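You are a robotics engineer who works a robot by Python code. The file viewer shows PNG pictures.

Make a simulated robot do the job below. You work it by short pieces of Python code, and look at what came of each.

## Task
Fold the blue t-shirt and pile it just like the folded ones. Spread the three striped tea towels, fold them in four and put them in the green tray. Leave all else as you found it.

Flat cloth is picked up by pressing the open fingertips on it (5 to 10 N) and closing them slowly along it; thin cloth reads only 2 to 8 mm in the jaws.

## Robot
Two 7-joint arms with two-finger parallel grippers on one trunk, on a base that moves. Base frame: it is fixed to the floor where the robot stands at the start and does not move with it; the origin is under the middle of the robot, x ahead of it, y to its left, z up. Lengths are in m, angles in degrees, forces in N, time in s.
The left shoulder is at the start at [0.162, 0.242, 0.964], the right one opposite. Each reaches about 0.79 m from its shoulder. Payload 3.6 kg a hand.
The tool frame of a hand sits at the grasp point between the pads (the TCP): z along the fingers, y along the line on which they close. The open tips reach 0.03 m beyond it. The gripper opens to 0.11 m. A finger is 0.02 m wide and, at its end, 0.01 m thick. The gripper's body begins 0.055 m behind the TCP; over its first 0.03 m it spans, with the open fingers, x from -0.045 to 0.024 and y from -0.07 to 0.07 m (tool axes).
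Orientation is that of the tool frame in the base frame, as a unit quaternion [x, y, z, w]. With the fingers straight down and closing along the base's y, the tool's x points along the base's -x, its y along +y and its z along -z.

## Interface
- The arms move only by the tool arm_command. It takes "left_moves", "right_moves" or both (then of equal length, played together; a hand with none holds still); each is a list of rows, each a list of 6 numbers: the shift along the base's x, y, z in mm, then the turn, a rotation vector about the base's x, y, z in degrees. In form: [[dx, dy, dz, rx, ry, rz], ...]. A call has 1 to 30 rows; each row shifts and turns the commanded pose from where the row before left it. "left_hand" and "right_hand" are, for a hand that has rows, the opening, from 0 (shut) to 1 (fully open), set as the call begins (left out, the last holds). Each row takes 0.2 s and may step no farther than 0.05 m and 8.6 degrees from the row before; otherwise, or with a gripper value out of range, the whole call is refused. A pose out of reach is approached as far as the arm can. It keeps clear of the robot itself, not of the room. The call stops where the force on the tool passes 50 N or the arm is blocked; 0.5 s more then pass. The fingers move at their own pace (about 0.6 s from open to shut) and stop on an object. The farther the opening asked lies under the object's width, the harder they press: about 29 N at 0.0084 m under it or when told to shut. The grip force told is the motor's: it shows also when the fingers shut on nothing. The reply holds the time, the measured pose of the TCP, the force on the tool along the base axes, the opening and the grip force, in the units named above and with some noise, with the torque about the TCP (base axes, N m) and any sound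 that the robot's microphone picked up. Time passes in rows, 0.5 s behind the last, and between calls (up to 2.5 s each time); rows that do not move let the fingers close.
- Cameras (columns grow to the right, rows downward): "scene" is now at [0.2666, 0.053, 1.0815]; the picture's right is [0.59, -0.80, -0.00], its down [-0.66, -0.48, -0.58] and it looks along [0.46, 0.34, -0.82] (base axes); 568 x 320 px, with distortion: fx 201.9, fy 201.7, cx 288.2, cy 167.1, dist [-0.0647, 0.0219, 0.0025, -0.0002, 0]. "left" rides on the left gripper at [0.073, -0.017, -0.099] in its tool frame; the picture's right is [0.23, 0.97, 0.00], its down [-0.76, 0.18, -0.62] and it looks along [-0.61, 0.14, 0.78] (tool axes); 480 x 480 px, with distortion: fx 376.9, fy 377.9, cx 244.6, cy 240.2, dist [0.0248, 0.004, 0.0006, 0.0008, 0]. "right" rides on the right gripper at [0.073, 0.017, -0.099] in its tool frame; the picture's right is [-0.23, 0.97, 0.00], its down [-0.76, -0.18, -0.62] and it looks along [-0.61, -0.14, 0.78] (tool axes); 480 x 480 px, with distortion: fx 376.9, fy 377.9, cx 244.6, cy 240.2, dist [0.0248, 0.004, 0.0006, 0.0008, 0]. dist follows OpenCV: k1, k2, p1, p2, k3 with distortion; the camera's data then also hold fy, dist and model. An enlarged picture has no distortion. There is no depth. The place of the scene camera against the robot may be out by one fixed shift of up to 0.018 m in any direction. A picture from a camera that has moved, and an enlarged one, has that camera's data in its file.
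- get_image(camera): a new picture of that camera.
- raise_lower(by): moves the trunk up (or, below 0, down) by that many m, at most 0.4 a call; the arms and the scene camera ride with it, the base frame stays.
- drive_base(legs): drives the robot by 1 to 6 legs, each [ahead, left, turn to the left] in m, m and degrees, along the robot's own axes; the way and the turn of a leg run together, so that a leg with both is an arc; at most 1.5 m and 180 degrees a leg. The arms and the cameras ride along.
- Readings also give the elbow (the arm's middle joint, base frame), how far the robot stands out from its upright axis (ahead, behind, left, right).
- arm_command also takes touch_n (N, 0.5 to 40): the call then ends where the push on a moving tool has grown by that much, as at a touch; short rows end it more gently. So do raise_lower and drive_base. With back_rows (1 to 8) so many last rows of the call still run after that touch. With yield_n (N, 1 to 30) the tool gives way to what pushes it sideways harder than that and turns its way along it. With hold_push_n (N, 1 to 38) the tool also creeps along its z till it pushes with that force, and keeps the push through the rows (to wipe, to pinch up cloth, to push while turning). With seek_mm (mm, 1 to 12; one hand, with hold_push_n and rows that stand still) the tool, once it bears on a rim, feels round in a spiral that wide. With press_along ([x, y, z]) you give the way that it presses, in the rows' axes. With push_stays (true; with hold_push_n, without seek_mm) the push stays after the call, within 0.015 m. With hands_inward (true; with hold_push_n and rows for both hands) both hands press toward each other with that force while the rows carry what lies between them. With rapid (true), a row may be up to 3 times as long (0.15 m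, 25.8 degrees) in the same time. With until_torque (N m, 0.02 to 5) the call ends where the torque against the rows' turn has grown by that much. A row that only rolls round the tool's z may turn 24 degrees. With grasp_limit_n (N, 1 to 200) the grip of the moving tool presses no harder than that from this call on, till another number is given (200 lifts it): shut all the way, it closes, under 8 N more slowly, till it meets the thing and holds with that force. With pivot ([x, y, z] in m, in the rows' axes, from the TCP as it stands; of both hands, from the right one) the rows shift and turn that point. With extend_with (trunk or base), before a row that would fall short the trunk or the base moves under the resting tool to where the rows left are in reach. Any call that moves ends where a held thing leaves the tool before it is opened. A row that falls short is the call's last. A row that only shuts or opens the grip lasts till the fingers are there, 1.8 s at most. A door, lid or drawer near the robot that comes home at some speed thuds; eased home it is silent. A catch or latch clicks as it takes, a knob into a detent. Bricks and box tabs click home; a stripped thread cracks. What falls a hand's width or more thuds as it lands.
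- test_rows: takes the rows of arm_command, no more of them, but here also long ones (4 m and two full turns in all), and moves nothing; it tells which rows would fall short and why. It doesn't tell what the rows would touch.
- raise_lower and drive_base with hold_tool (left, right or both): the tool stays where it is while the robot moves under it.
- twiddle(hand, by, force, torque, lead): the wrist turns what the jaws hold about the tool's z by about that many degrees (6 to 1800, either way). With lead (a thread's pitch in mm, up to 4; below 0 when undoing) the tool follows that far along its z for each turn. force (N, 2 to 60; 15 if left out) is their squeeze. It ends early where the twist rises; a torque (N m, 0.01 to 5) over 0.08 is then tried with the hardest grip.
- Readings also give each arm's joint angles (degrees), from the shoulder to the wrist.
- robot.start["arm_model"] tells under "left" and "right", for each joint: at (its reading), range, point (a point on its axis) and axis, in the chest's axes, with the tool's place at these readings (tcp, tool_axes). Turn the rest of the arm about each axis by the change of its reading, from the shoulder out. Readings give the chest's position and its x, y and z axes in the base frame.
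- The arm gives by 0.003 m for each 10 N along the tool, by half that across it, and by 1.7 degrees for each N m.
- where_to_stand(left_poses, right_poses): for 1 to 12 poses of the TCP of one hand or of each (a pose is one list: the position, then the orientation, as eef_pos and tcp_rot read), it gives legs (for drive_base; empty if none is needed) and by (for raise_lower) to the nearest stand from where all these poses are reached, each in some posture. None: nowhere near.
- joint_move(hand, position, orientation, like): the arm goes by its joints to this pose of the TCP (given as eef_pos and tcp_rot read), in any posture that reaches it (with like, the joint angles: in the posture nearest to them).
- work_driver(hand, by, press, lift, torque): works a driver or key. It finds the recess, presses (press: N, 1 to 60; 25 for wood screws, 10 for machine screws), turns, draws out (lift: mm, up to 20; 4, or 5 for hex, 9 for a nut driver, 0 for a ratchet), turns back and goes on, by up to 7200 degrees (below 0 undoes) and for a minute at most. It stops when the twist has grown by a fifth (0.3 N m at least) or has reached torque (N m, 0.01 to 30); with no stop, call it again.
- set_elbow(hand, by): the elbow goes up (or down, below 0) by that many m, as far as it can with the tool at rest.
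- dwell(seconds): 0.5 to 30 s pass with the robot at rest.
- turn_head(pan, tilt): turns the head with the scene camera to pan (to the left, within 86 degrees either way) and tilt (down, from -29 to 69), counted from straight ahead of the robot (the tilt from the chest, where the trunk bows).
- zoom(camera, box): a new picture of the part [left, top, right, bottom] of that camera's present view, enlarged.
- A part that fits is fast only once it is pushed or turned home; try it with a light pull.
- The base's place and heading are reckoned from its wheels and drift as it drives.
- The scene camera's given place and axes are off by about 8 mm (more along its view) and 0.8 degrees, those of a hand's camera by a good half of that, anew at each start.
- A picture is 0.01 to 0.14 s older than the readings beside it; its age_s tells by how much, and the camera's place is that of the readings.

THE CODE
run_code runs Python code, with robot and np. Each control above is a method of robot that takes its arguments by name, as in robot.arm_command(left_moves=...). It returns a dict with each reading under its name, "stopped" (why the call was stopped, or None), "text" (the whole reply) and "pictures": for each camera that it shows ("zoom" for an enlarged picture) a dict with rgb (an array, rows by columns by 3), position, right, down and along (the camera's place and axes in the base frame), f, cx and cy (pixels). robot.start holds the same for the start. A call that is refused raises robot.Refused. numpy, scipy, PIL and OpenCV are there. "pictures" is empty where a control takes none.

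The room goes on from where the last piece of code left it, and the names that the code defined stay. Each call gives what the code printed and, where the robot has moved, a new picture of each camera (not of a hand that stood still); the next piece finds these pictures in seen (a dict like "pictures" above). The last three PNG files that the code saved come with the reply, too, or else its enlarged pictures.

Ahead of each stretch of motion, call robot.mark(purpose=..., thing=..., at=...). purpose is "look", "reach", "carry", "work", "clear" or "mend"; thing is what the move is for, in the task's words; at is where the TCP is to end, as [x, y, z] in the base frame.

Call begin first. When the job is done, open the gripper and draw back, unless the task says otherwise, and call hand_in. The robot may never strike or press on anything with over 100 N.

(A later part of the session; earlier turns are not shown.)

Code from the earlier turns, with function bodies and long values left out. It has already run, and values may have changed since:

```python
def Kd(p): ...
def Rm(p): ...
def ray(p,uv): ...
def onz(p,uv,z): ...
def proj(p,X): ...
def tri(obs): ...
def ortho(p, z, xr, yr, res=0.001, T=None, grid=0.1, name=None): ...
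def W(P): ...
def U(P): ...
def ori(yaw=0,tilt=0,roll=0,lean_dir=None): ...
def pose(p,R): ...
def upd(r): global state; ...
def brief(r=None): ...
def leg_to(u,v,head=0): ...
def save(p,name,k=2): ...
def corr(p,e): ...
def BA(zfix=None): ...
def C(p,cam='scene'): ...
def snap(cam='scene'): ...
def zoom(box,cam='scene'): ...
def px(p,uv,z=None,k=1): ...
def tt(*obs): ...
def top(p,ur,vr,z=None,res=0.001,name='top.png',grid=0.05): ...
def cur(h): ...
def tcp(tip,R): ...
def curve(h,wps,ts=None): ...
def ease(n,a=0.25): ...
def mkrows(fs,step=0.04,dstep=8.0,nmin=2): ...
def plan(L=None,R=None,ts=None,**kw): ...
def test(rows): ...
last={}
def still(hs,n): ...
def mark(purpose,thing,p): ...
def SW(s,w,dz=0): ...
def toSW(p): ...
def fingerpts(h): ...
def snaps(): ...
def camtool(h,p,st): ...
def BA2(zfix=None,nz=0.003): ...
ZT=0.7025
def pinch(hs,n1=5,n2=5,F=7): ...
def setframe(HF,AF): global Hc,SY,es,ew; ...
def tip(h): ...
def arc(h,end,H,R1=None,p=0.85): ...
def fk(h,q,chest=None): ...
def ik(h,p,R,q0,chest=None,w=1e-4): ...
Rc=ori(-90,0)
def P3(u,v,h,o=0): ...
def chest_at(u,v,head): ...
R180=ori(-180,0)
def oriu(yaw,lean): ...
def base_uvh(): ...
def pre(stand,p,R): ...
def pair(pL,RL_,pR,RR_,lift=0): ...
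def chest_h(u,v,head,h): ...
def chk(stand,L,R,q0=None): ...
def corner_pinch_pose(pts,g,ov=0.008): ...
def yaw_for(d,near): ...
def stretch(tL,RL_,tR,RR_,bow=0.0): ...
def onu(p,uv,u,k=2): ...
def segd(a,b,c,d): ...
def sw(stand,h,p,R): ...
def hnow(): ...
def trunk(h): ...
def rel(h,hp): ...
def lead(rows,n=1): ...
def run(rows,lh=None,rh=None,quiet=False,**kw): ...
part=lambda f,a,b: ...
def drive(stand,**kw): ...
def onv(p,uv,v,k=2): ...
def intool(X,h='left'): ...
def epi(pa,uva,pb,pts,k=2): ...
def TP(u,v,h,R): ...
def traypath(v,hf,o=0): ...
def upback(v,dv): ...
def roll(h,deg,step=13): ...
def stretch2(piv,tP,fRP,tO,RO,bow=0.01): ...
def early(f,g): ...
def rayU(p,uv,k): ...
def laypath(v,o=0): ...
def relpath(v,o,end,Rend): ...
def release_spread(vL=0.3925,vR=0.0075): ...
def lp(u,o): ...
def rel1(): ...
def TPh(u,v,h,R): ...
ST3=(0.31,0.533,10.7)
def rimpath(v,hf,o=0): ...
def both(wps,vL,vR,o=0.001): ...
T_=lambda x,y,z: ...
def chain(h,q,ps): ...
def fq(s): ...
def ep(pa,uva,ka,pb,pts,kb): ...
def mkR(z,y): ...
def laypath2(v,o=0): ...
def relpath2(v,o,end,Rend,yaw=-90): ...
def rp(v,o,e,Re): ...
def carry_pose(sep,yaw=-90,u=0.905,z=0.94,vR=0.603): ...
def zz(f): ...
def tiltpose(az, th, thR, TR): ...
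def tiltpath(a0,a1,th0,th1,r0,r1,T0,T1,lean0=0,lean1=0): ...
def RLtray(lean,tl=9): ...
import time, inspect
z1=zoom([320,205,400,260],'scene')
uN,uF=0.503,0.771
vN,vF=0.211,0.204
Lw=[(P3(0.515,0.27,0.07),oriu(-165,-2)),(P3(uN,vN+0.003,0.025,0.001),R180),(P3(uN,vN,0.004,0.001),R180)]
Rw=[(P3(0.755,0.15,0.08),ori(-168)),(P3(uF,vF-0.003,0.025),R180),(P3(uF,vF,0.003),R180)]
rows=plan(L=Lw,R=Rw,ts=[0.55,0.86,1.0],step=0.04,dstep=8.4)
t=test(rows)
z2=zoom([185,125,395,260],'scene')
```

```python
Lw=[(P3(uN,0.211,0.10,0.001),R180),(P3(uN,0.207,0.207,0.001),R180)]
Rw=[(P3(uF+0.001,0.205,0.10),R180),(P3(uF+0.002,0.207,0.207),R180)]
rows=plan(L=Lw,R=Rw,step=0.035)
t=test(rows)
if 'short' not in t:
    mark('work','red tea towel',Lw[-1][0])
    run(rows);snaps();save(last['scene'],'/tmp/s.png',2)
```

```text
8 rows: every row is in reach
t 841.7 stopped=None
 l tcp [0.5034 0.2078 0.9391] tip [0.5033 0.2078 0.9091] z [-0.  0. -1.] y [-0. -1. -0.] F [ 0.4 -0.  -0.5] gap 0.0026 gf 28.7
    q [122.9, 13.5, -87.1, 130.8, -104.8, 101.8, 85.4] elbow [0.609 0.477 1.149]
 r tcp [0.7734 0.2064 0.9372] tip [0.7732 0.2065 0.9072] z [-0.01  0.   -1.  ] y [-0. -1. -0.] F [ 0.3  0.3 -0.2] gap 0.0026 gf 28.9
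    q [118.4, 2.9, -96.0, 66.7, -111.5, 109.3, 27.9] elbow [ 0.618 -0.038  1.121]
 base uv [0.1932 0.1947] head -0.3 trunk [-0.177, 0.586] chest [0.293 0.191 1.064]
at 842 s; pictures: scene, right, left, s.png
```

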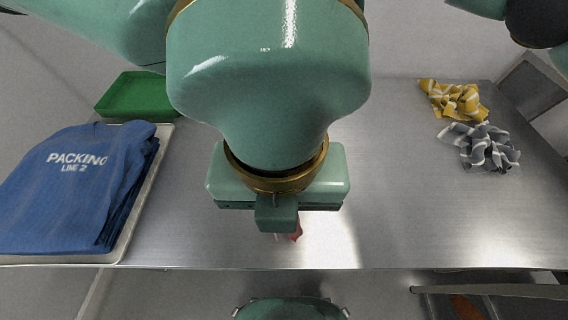

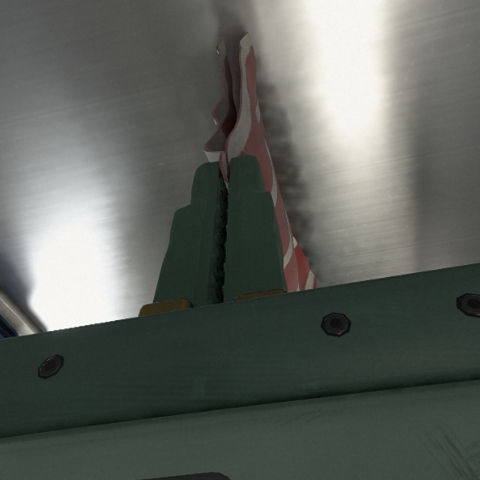

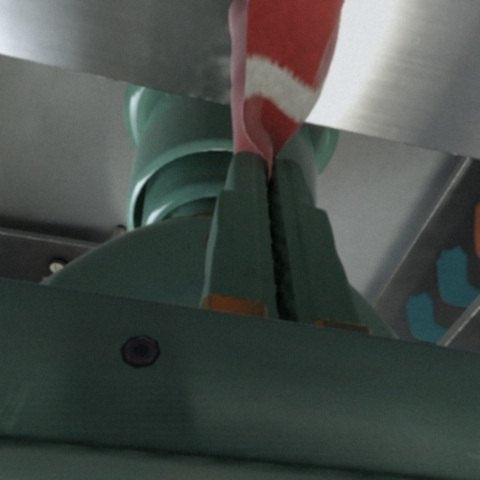

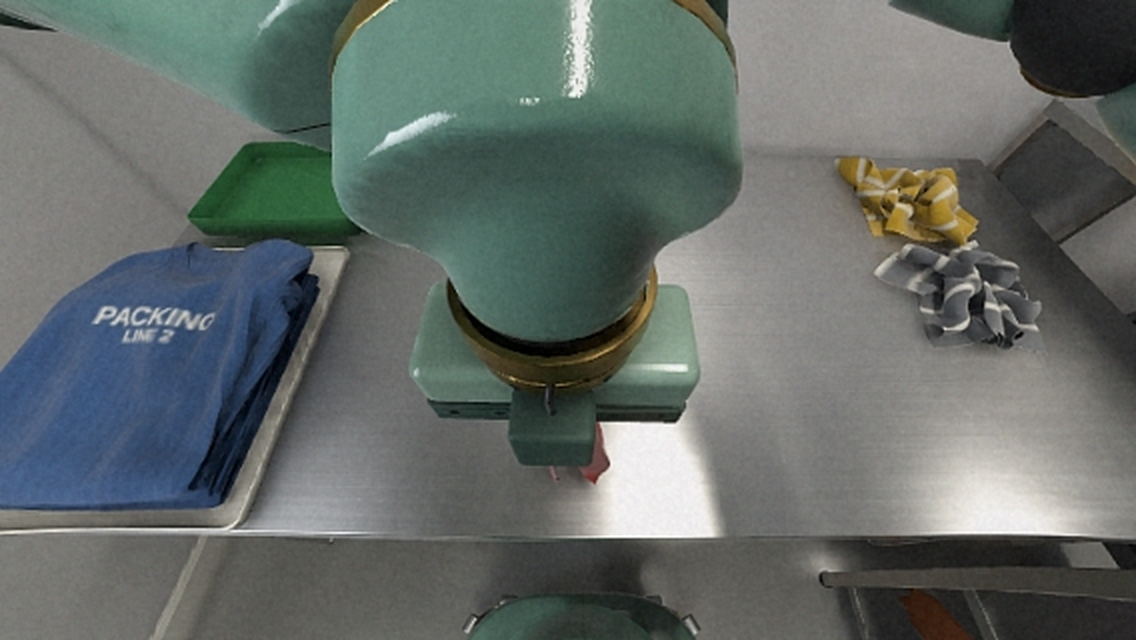

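```python
Lw=lp(uN,0.001);Rw=lp(uF+0.002,0)
rows=plan(L=Lw,R=Rw,step=0.028)
t=test(rows)
if 'short' not in t:
    mark('work','red tea towel',Lw[-1][0])
    run(rows);snaps();top(last['scene'],(0.46,0.85),(-0.1,0.3),res=0.0005,name='/tmp/top.png')
```

```text
13 rows: every row is in reach
t 847.2 stopped=None
 l tcp [ 0.5032 -0.0004  0.7427] tip [ 0.5034 -0.0005  0.7127] z [ 0.01 -0.   -1.  ] y [ 0. -1.  0.] F [0.2 0.  0. ] gap 0.0026 gf 28.8
    q [84.5, -23.5, -98.4, 83.0, -144.3, 107.1, 74.4] elbow [0.566 0.282 0.952]
 r tcp [0.7727 0.0002 0.7429] tip [0.7725 0.0002 0.7129] z [-0.01  0.   -1.  ] y [ 0. -1. -0.] F [ 0.3  0.4 -0.2] gap 0.0026 gf 29.3
    q [99.4, 33.8, -102.6, 85.4, -119.7, 87.2, 27.2] elbow [ 0.583 -0.201  1.019]
 base uv [0.1932 0.1947] head -0.3 trunk [-0.177, 0.586] chest [0.293 0.191 1.063]
at 847 s; pictures: scene, right, left, top.png
```

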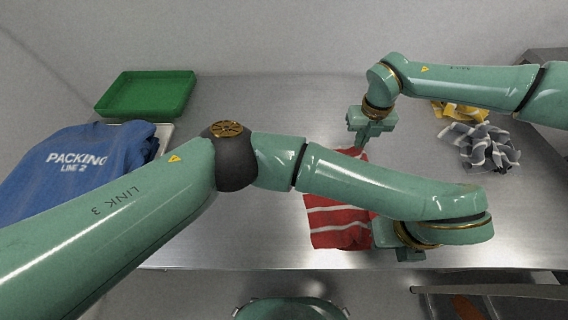

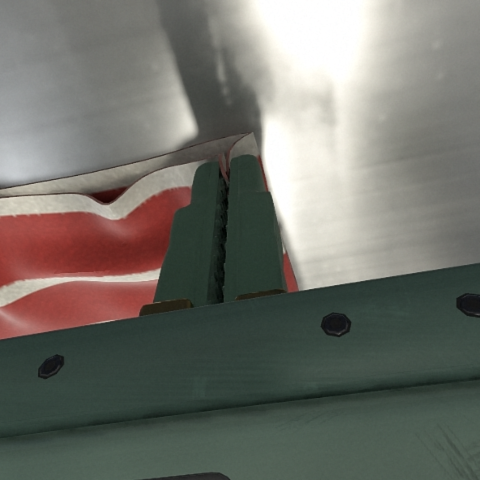

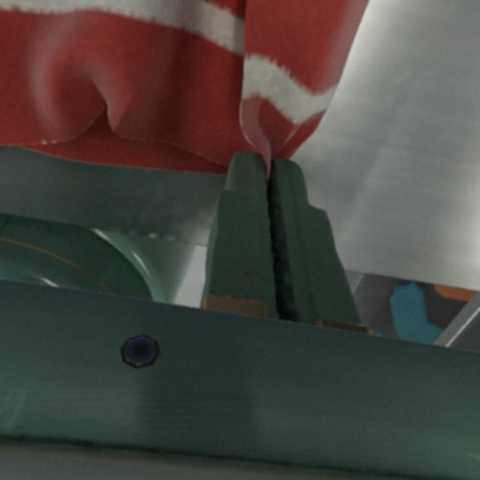

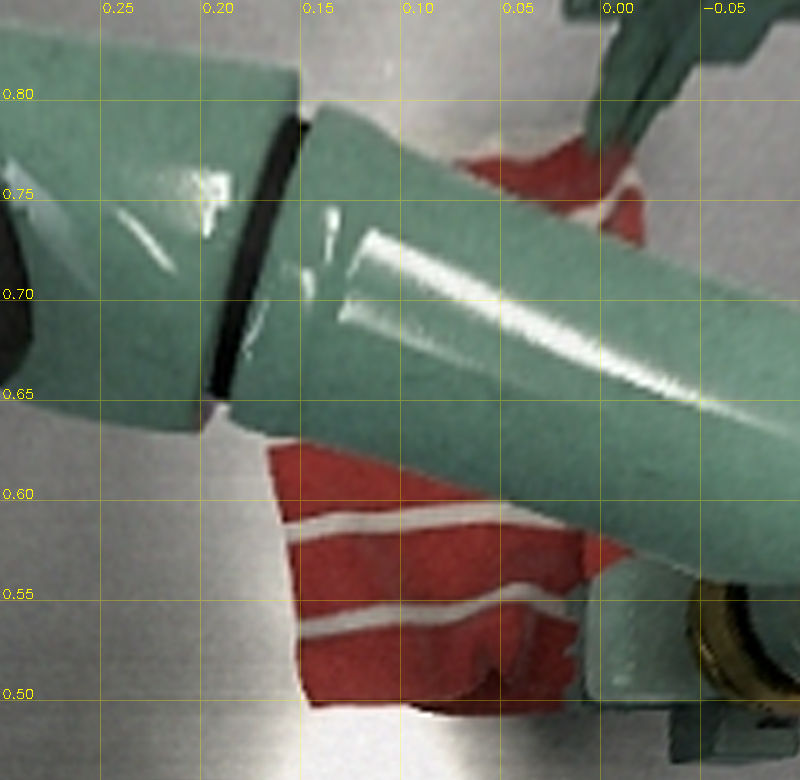

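```python
Lw=[(P3(uN,-0.022,0.008,0.001),R180),(P3(uN,-0.045,0.010,0.001),R180),(P3(uN+0.005,-0.04,0.06),ori(-175)),(P3(0.56,0.14,0.11),ori(-135)),(P3(0.63,0.27,0.10),ori(-90))]
Rw=[(P3(uF+0.002,-0.022,0.008),R180),(P3(uF+0.002,-0.045,0.010),R180),(P3(uF,-0.05,0.06),ori(-175)),(P3(0.72,-0.06,0.10),ori(-135)),(P3(0.65,-0.05,0.10),ori(-90))]
rows=lead(plan(L=Lw,R=Rw,ts=[0.11,0.2,0.33,0.68,1.0],step=0.045,dstep=8.4),2)
t=test(rows)
if 'short' not in t:
    mark('clear','red tea towel',Lw[-1][0])
    run(rows,lh=0.3,rh=0.3);snaps()
    z2=zoom([255,125,415,260],'scene')
    top(z2,(0.46,0.82),(-0.08,0.25),res=0.0004,name='/tmp/top.png')
```

```text
23 rows: left hand would fall short: row 5, 6, 7 (row 5: joint 2, 5 at its end (1 is at the shoulder); short by 0.009 m and 0.0 degrees; another posture of the arm reaches the last pose; with extend_with the robot looks for a place from which the rows are in reach)
at 847 s; pictures: scene
```

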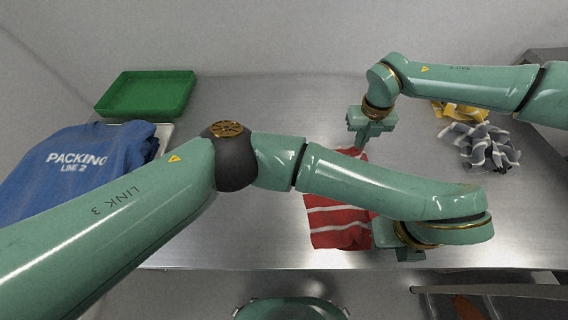

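```python
Lw=[(P3(uN,-0.022,0.010,0.001),ori(-180,0,6)),(P3(uN,-0.038,0.013,0.001),ori(-180,0,11)),(P3(uN+0.005,-0.033,0.06),ori(-175,0,10)),(P3(0.56,0.14,0.11),ori(-135)),(P3(0.63,0.27,0.10),ori(-90))]
rows=lead(plan(L=Lw,R=Rw,ts=[0.11,0.2,0.33,0.68,1.0],step=0.045,dstep=8.4),2)
t=test(rows)
if 'short' not in t:
    mark('clear','red tea towel',Lw[-1][0])
    run(rows,lh=0.3,rh=0.3);snaps()
    z2=zoom([255,125,415,260],'scene')
    top(z2,(0.46,0.82),(-0.08,0.25),res=0.0004,name='/tmp/top.png')
```

```text
23 rows: every row is in reach
t 852.7 stopped=None
 l tcp [0.6294 0.2709 0.8319] tip [0.6293 0.2709 0.8019] z [-0.01  0.   -1.  ] y [ 1.   -0.   -0.01] F [ 0.1 -0.  -0.3] gap 0.0325 gf 0.1
    q [89.5, 28.3, -79.0, 118.3, -144.3, 123.4, 134.8] elbow [0.59  0.555 0.981]
 r tcp [ 0.65   -0.0503  0.8322] tip [ 0.6499 -0.0501  0.8022] z [-0.  0. -1.] y [ 1. -0. -0.] F [ 0.5  0.6 -0.2] gap 0.0325 gf 0.2
    q [118.3, 55.8, -111.6, 122.5, -117.2, 91.2, -51.6] elbow [ 0.506 -0.294  1.089]
 base uv [0.1932 0.1947] head -0.3 trunk [-0.177, 0.586] chest [0.293 0.191 1.064]
at 853 s; pictures: scene, right, left, top.png
```

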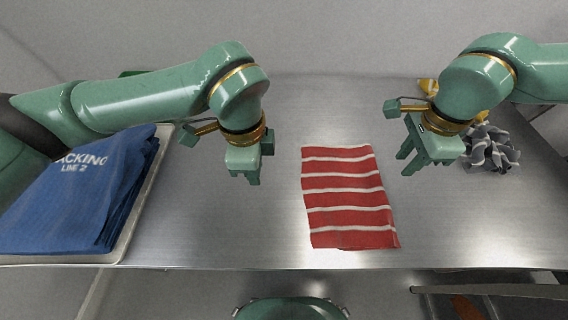

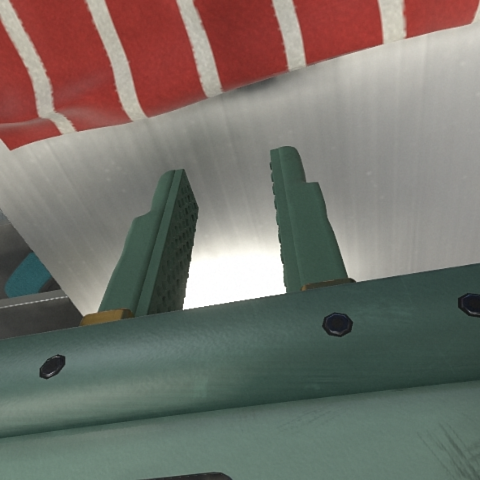

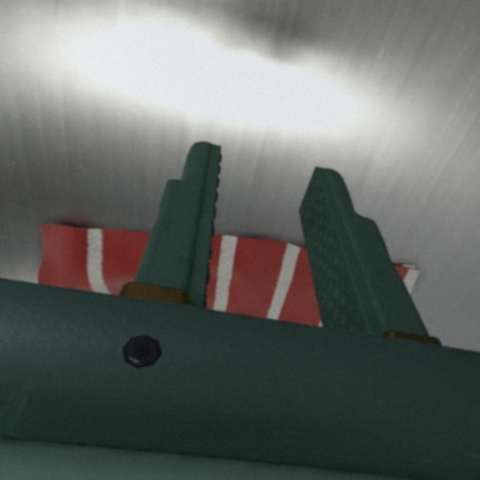

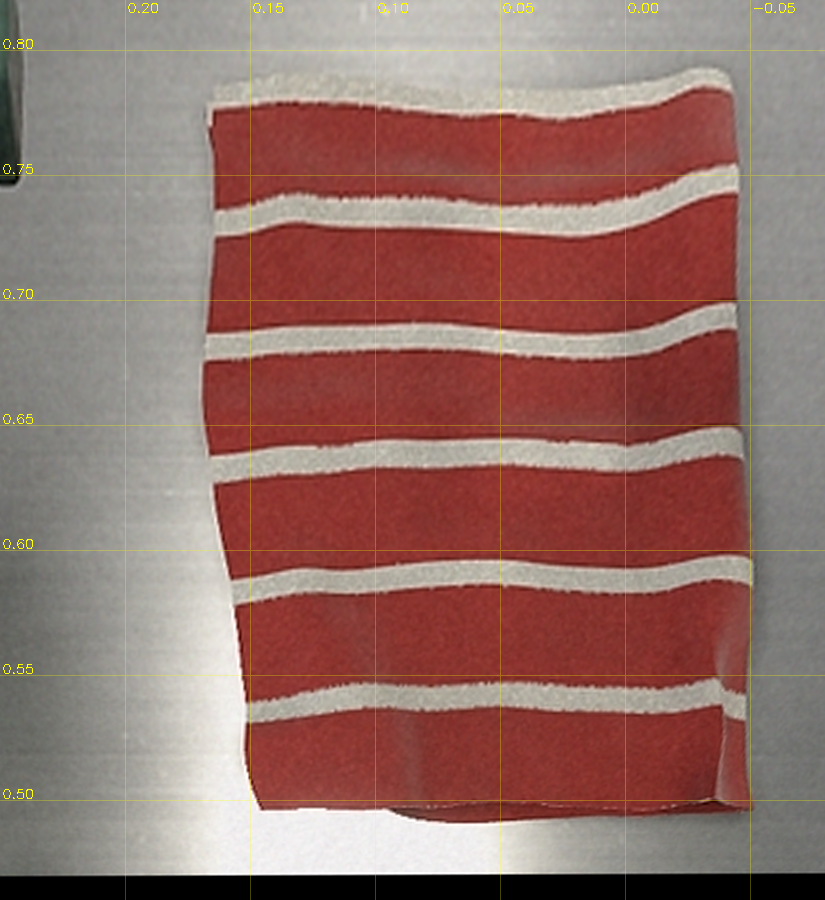

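```python
za=zoom([30,190,170,310],'left');save(za,'/tmp/za.png',1.5)
zb=zoom([200,200,440,340],'left');save(zb,'/tmp/zb.png',2)
zc=zoom([295,200,385,256],'scene');save(zc,'/tmp/zc.png',2)
```

```text
at 853 s; pictures: za.png, zb.png, zc.png
```

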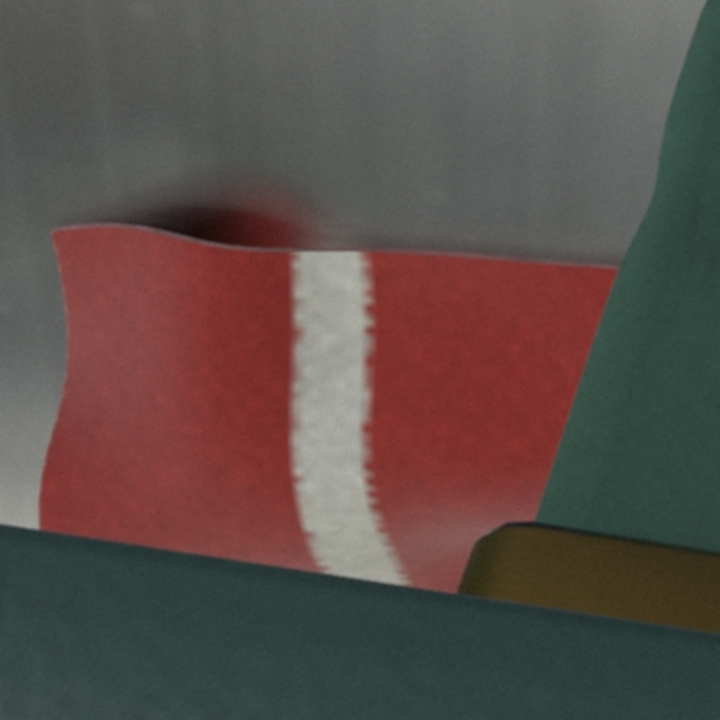

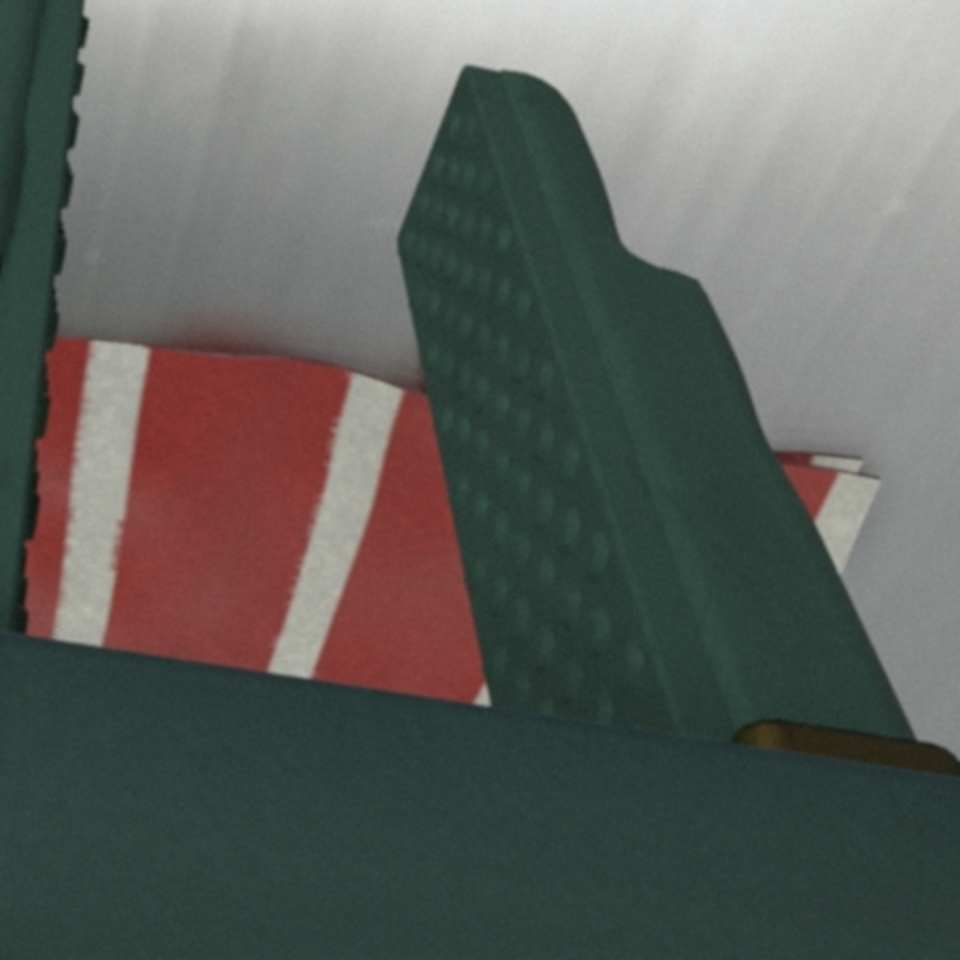

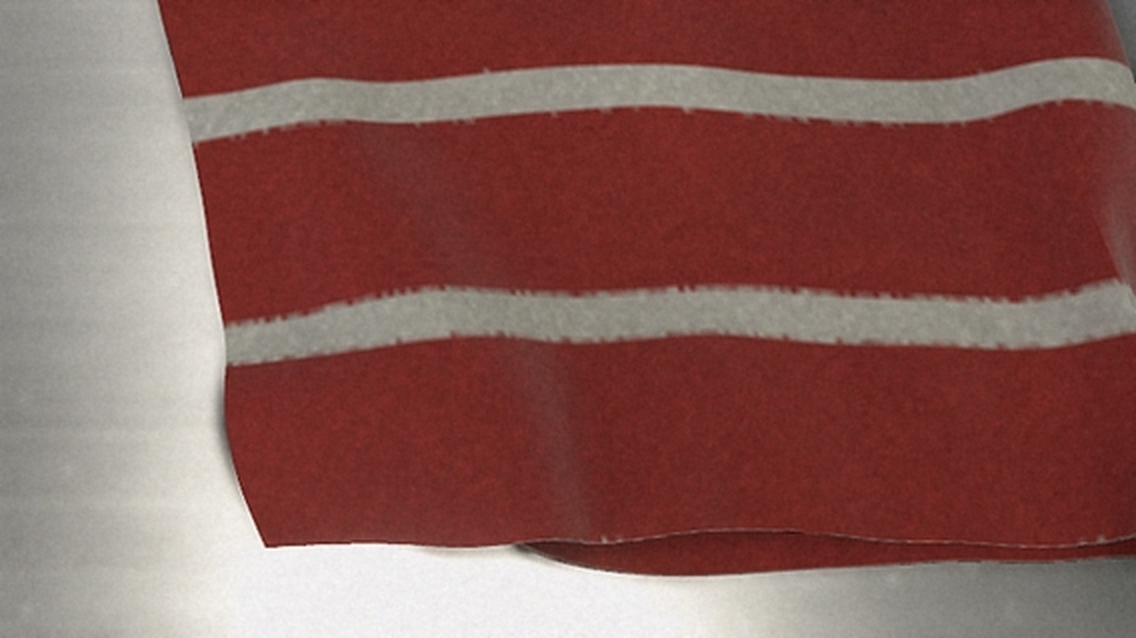

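```python
uL,vL_,uR,vR_=0.625,0.141,0.628,-0.036
Lw=[(P3(uL,0.175,0.05),Rc),(P3(uL,vL_,0.008,0.001),Rc)]
Rw=[(P3(uR+0.002,vR_-0.002,0.05),Rc),(P3(uR,vR_,0.007),Rc)]
rows=plan(L=Lw,R=Rw,ts=[0.6,1.0],step=0.03,nmin=6)
t=test(rows)
if 'short' not in t:
    mark('reach','red tea towel',Lw[-1][0])
    run(rows,lh=0.6,rh=0.6,quiet=True)
    pinch(['left','right'],5,5,5)
```

```text
8 rows: every row is in reach
push [([-0.3, 0.2, 1.4], 0.733), ([0.9, 0.4, 2.9], 0.7319)]
t 859.1 stopped=None
 l tcp [0.6247 0.1406 0.7328] tip [0.625  0.1404 0.7028] z [ 0.01 -0.01 -1.  ] y [ 1.   -0.    0.01] F [ 1.  -1.2  3.7] gap 0.0036 gf 28.0
    q [81.5, 4.9, -88.6, 95.6, -151.2, 111.2, 143.8] elbow [0.598 0.43  0.927]
 r tcp [ 0.6285 -0.0352  0.7321] tip [ 0.6285 -0.035   0.7021] z [ 0.    0.01 -1.  ] y [1. 0. 0.] F [0.2 2.1 3.9] gap 0.0034 gf 28.9
    q [104.0, 52.1, -115.0, 121.6, -128.9, 80.3, -40.2] elbow [ 0.523 -0.281  1.037]
 base uv [0.1932 0.1947] head -0.3 trunk [-0.177, 0.586] chest [0.293 0.191 1.063]
at 859 s; pictures: scene, right, left
```

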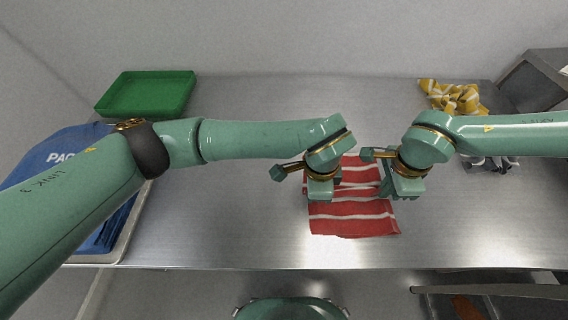

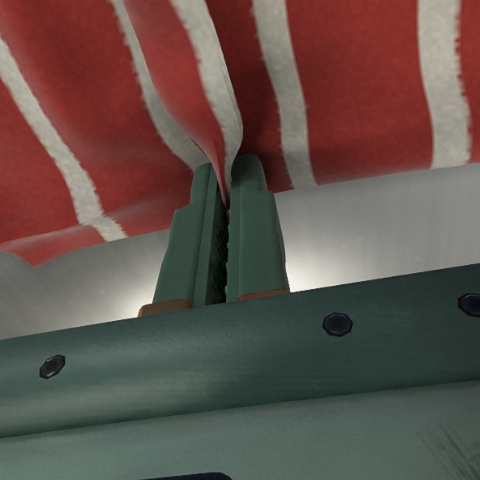

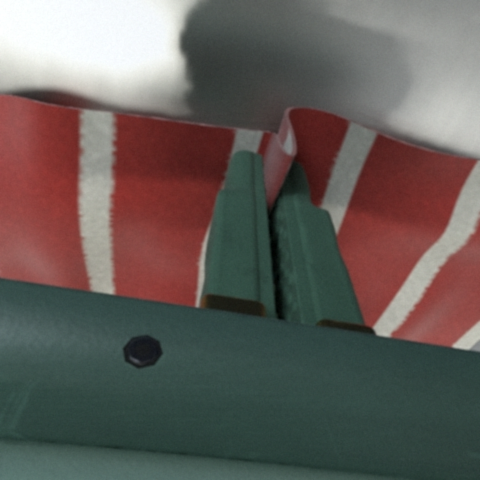

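```python
Lw=[(P3(uL+0.004,vL_+0.001,0.085,0.001),Rc)];Rw=[(P3(uR+0.001,vR_,0.085),Rc)]
rows=plan(L=Lw,R=Rw,step=0.025)
mark('work','red tea towel',Lw[-1][0])
run(rows);snaps()
za=zoom([130,10,400,280],'left');save(za,'/tmp/za.png',1.5)
zc=zoom([285,130,425,240],'scene');save(zc,'/tmp/zc.png',2)
```

```text
t 860.6 stopped=None
 l tcp [0.6289 0.1416 0.8168] tip [0.6288 0.1416 0.7868] z [-0.  0. -1.] y [ 1.  0. -0.] F [ 0.1 -3.3 -0.5] gap 0.0036 gf 28.2
    q [91.1, 4.8, -83.8, 99.3, -144.8, 119.9, 142.2] elbow [0.615 0.429 0.979]
 r tcp [ 0.6283 -0.0361  0.8157] tip [ 0.6284 -0.0361  0.7857] z [ 0. -0. -1.] y [1. 0. 0.] F [ 0.5  3.6 -0.3] gap 0.0034 gf 29.3
    q [114.9, 55.1, -110.8, 127.0, -121.4, 90.8, -45.5] elbow [ 0.511 -0.291  1.078]
 base uv [0.1932 0.1947] head -0.3 trunk [-0.177, 0.586] chest [0.293 0.191 1.063]
at 861 s; pictures: scene, right, left, za.png, zc.png
```

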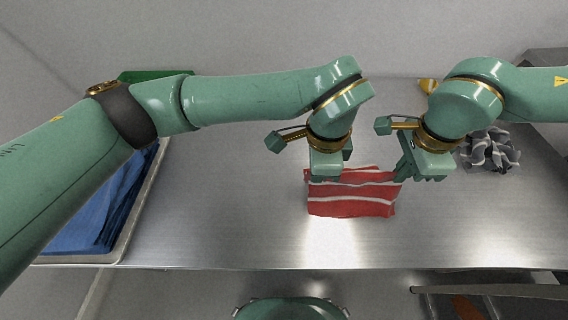

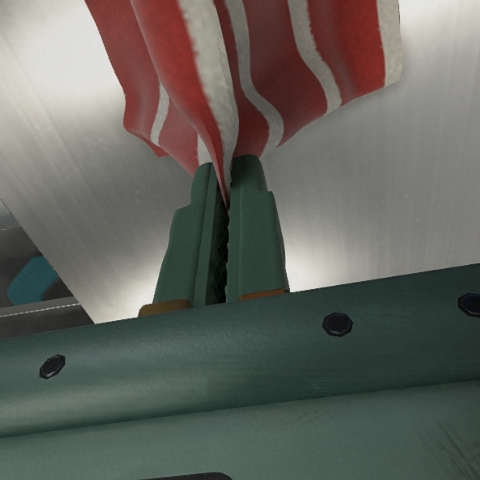

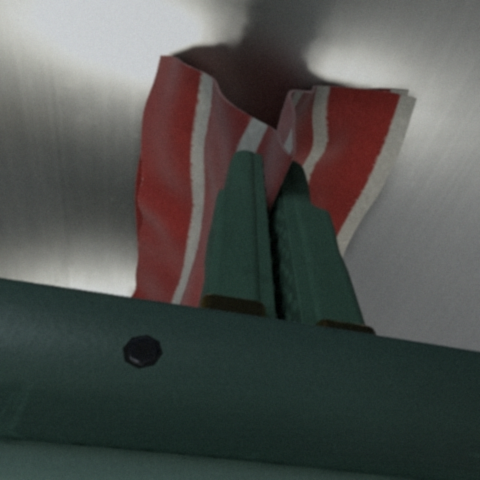

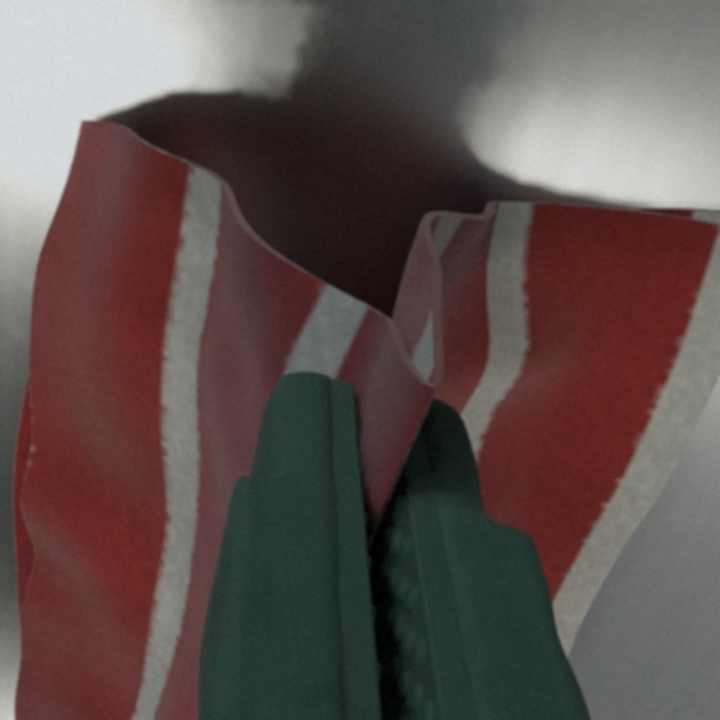

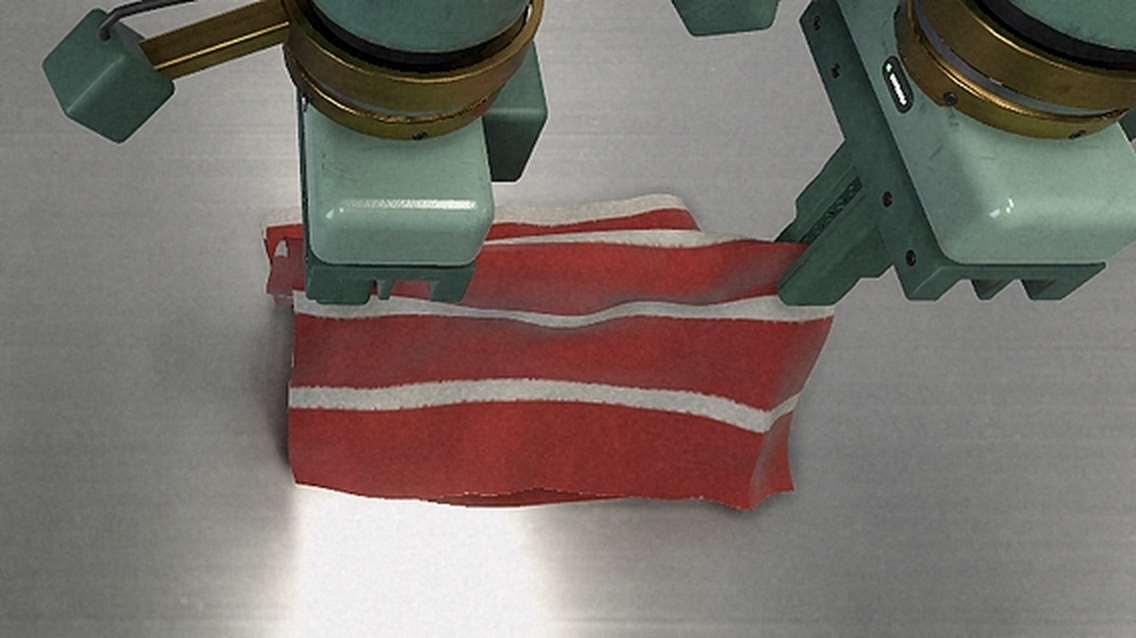

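```python
sep=0.174
(pl,Rl),(pr,Rr)=carry_pose(sep)
print(pl,pr)
Lw=[(P3(0.665,0.17,0.175,0.001),oriu(-93,4)),(pl,Rl)];Rw=[(P3(0.657,-0.004,0.175),oriu(-93,4)),(pr,Rr)]
rows=plan(L=Lw,R=Rw,ts=[0.42,1],step=0.035)
t=test(rows)
if 'short' not in t:
    mark('carry','red tea towel',pl)
    run(rows);snaps()
    za=zoom([130,0,400,270],'left');save(za,'/tmp/za.png',1.5)
    zc=zoom([205,35,350,135],'scene');save(zc,'/tmp/zc.png',2)
```

```text
[0.8177 0.3219 0.9693] [0.7845 0.1511 0.9693]
16 rows: every row is in reach
t 864.2 stopped=None
 l tcp [0.8181 0.3226 0.9692] tip [0.8242 0.3217 0.9398] z [ 0.2  -0.03 -0.98] y [ 0.96 -0.18  0.21] F [ 0.  -1.  -0.1] gap 0.0036 gf 28.8
    q [112.4, 27.1, -81.2, 83.3, -133.0, 115.3, 96.9] elbow [0.602 0.548 1.093]
 r tcp [0.7848 0.1507 0.9687] tip [0.7909 0.1494 0.9393] z [ 0.2  -0.04 -0.98] y [ 0.96 -0.19  0.21] F [ 0.4  1.3 -0.1] gap 0.0034 gf 28.6
    q [126.6, 13.1, -101.0, 81.8, -112.8, 102.0, -43.5] elbow [ 0.604 -0.094  1.16 ]
 base uv [0.1932 0.1947] head -0.3 trunk [-0.177, 0.586] chest [0.294 0.191 1.063]
at 865 s; pictures: scene, right, left, za.png, zc.png
```

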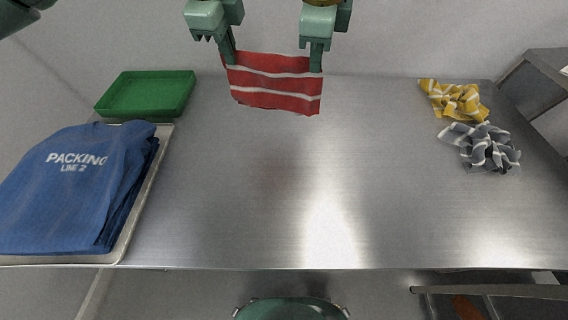

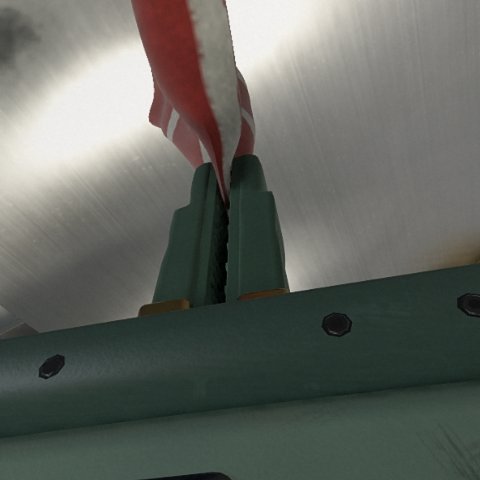

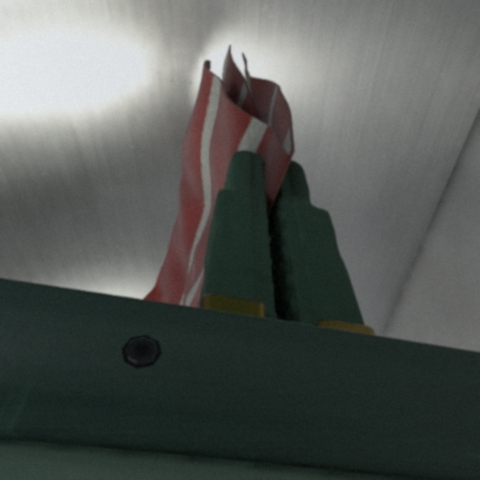

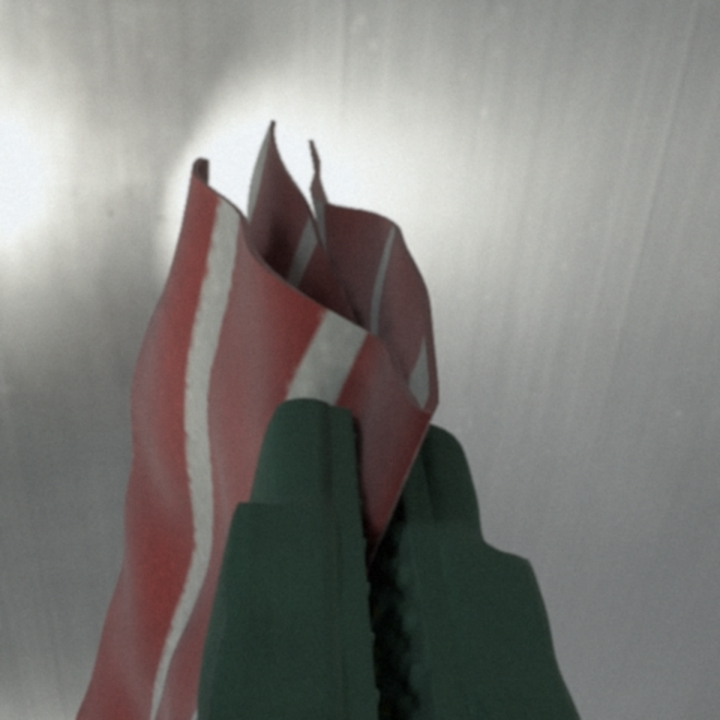

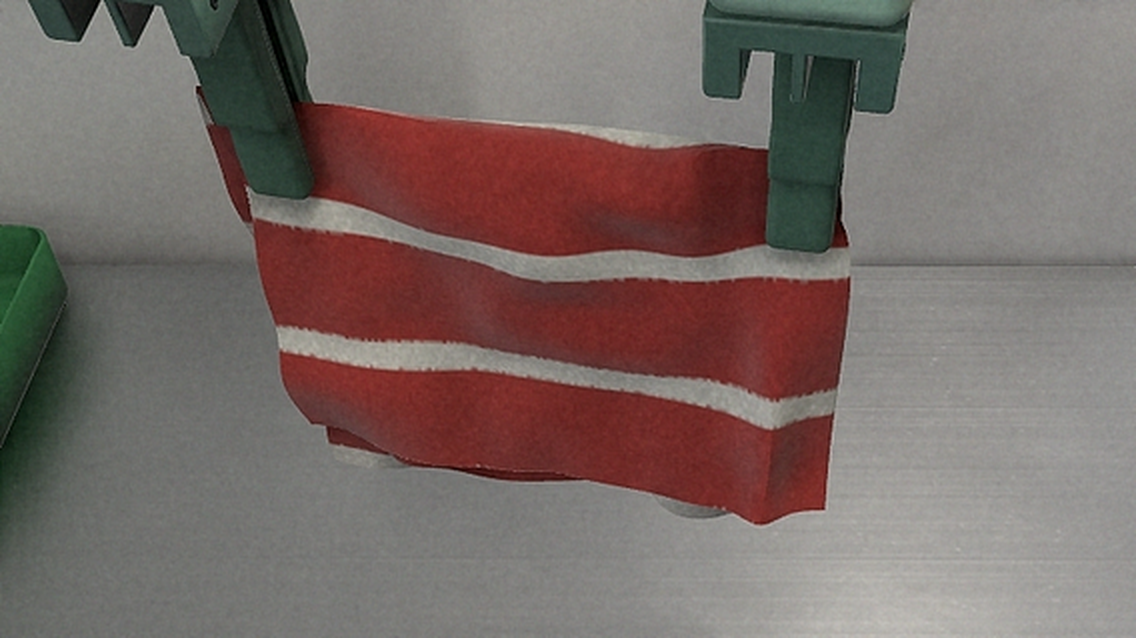

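```python
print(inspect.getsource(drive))
mark('carry','red tea towel',TP(0.905,0.777,0.94-ZT,oriu(-90,12))[0])
drive(ST3);brief();snaps()
save(last['scene'],'/tmp/s.png',2)
top(last['scene'],(0.82,1.16),(0.5,0.9),z=0.742,res=0.0005,name='/tmp/top.png')
```

```text
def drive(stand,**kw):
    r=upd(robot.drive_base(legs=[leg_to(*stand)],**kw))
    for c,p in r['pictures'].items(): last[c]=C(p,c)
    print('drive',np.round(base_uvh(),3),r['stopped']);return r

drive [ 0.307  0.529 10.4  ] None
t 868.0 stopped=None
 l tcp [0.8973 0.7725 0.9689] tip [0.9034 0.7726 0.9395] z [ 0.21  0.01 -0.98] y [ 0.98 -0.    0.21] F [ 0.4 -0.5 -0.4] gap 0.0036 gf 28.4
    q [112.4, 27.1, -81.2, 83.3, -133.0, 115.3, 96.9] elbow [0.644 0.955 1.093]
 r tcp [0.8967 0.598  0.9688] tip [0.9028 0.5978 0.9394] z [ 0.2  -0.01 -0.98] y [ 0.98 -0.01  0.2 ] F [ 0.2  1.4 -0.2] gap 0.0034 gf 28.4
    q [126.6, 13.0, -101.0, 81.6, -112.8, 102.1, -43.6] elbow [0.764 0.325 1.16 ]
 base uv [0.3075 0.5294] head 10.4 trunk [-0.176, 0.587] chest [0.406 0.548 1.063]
at 868 s; pictures: scene, right, left, s.png, top.png
```

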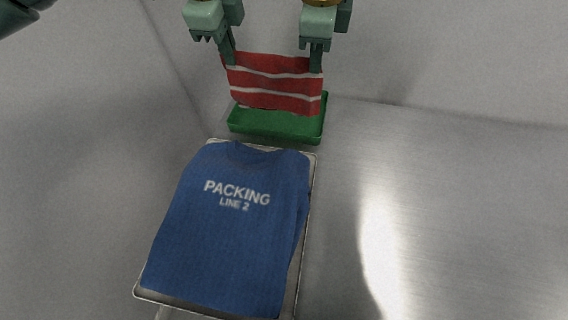

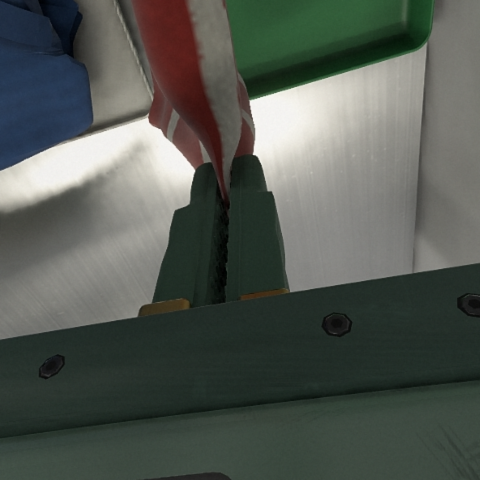

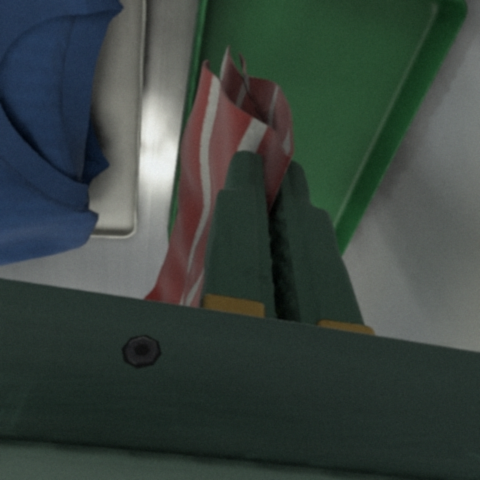

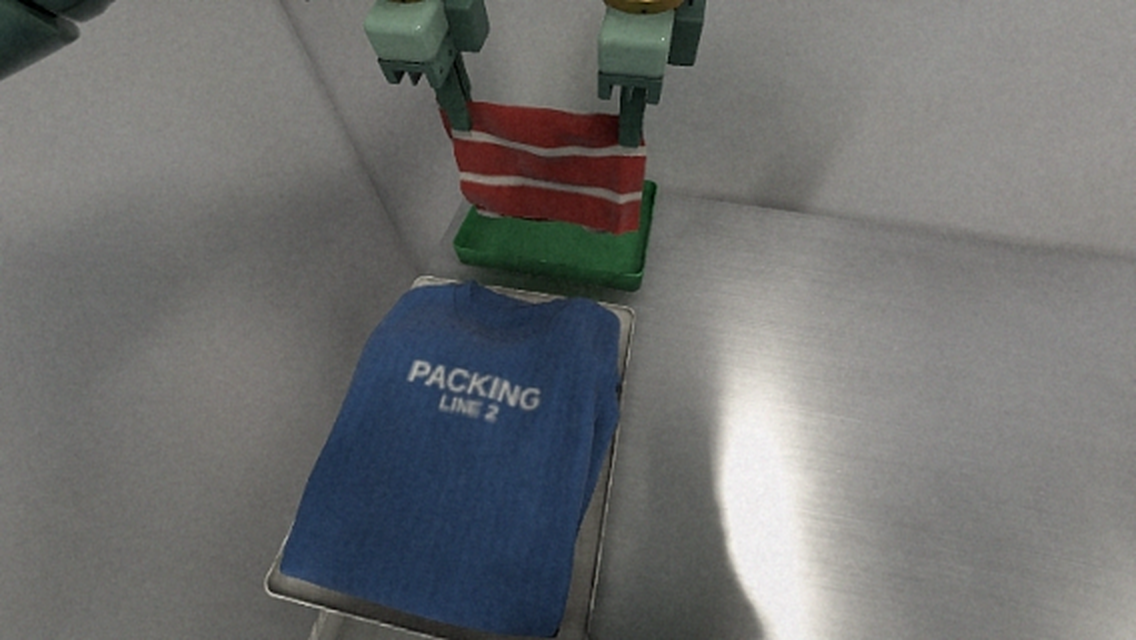

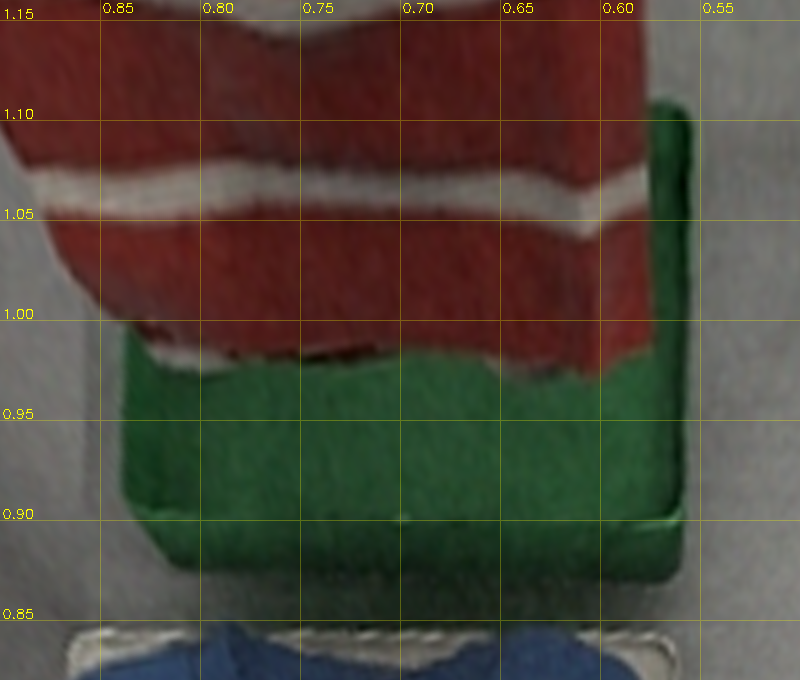

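```python
def rimpath2(v,hf,o=0,yaw=-90,uf=1.042):
    return [TP(0.884,v,0.19+o,oriu(yaw,12)),TP(0.876,v,0.144+o,oriu(yaw,12)),TP(0.925,v,0.12+o,oriu(yaw,17)),TP(0.98,v,0.082+o,oriu(yaw,23)),TP(uf-0.018,v,max(0.047,hf+0.033)+o,oriu(yaw,28)),TP(uf,v,hf+0.017+o,oriu(yaw,30))]
Lw=rimpath2(0.777,0.006,0.001);Rw=rimpath2(0.603,0.006)
rows=plan(L=Lw,R=Rw,step=0.022)
t=test(rows)
if 'short' not in t:
    mark('carry','red tea towel',Lw[-1][0])
    run(rows);snaps()
    zc=zoom([215,70,345,155],'scene');save(zc,'/tmp/zc.png',2)
```

```text
20 rows: every row is in reach
t 873.7 stopped=None
 l tcp [1.0265 0.7765 0.7526] tip [1.0415 0.7766 0.7266] z [ 0.5   0.   -0.87] y [ 0.87 -0.01  0.5 ] F [ 0.4 -0.1 -0.1] gap 0.0036 gf 28.3
    q [85.7, 11.9, -75.3, 50.0, -145.7, 68.4, 102.0] elbow [0.662 0.877 0.955]
 r tcp [1.0266 0.6022 0.7513] tip [1.0415 0.6023 0.7253] z [ 0.5   0.   -0.87] y [ 0.87 -0.    0.5 ] F [-0.   0.6  0. ] gap 0.0034 gf 29.0
    q [99.4, 3.0, -109.3, 52.7, -132.8, 68.1, -34.9] elbow [0.77  0.38  1.011]
 base uv [0.3074 0.5292] head 10.4 trunk [-0.176, 0.587] chest [0.406 0.547 1.063]
at 874 s; pictures: scene, right, left, zc.png
```

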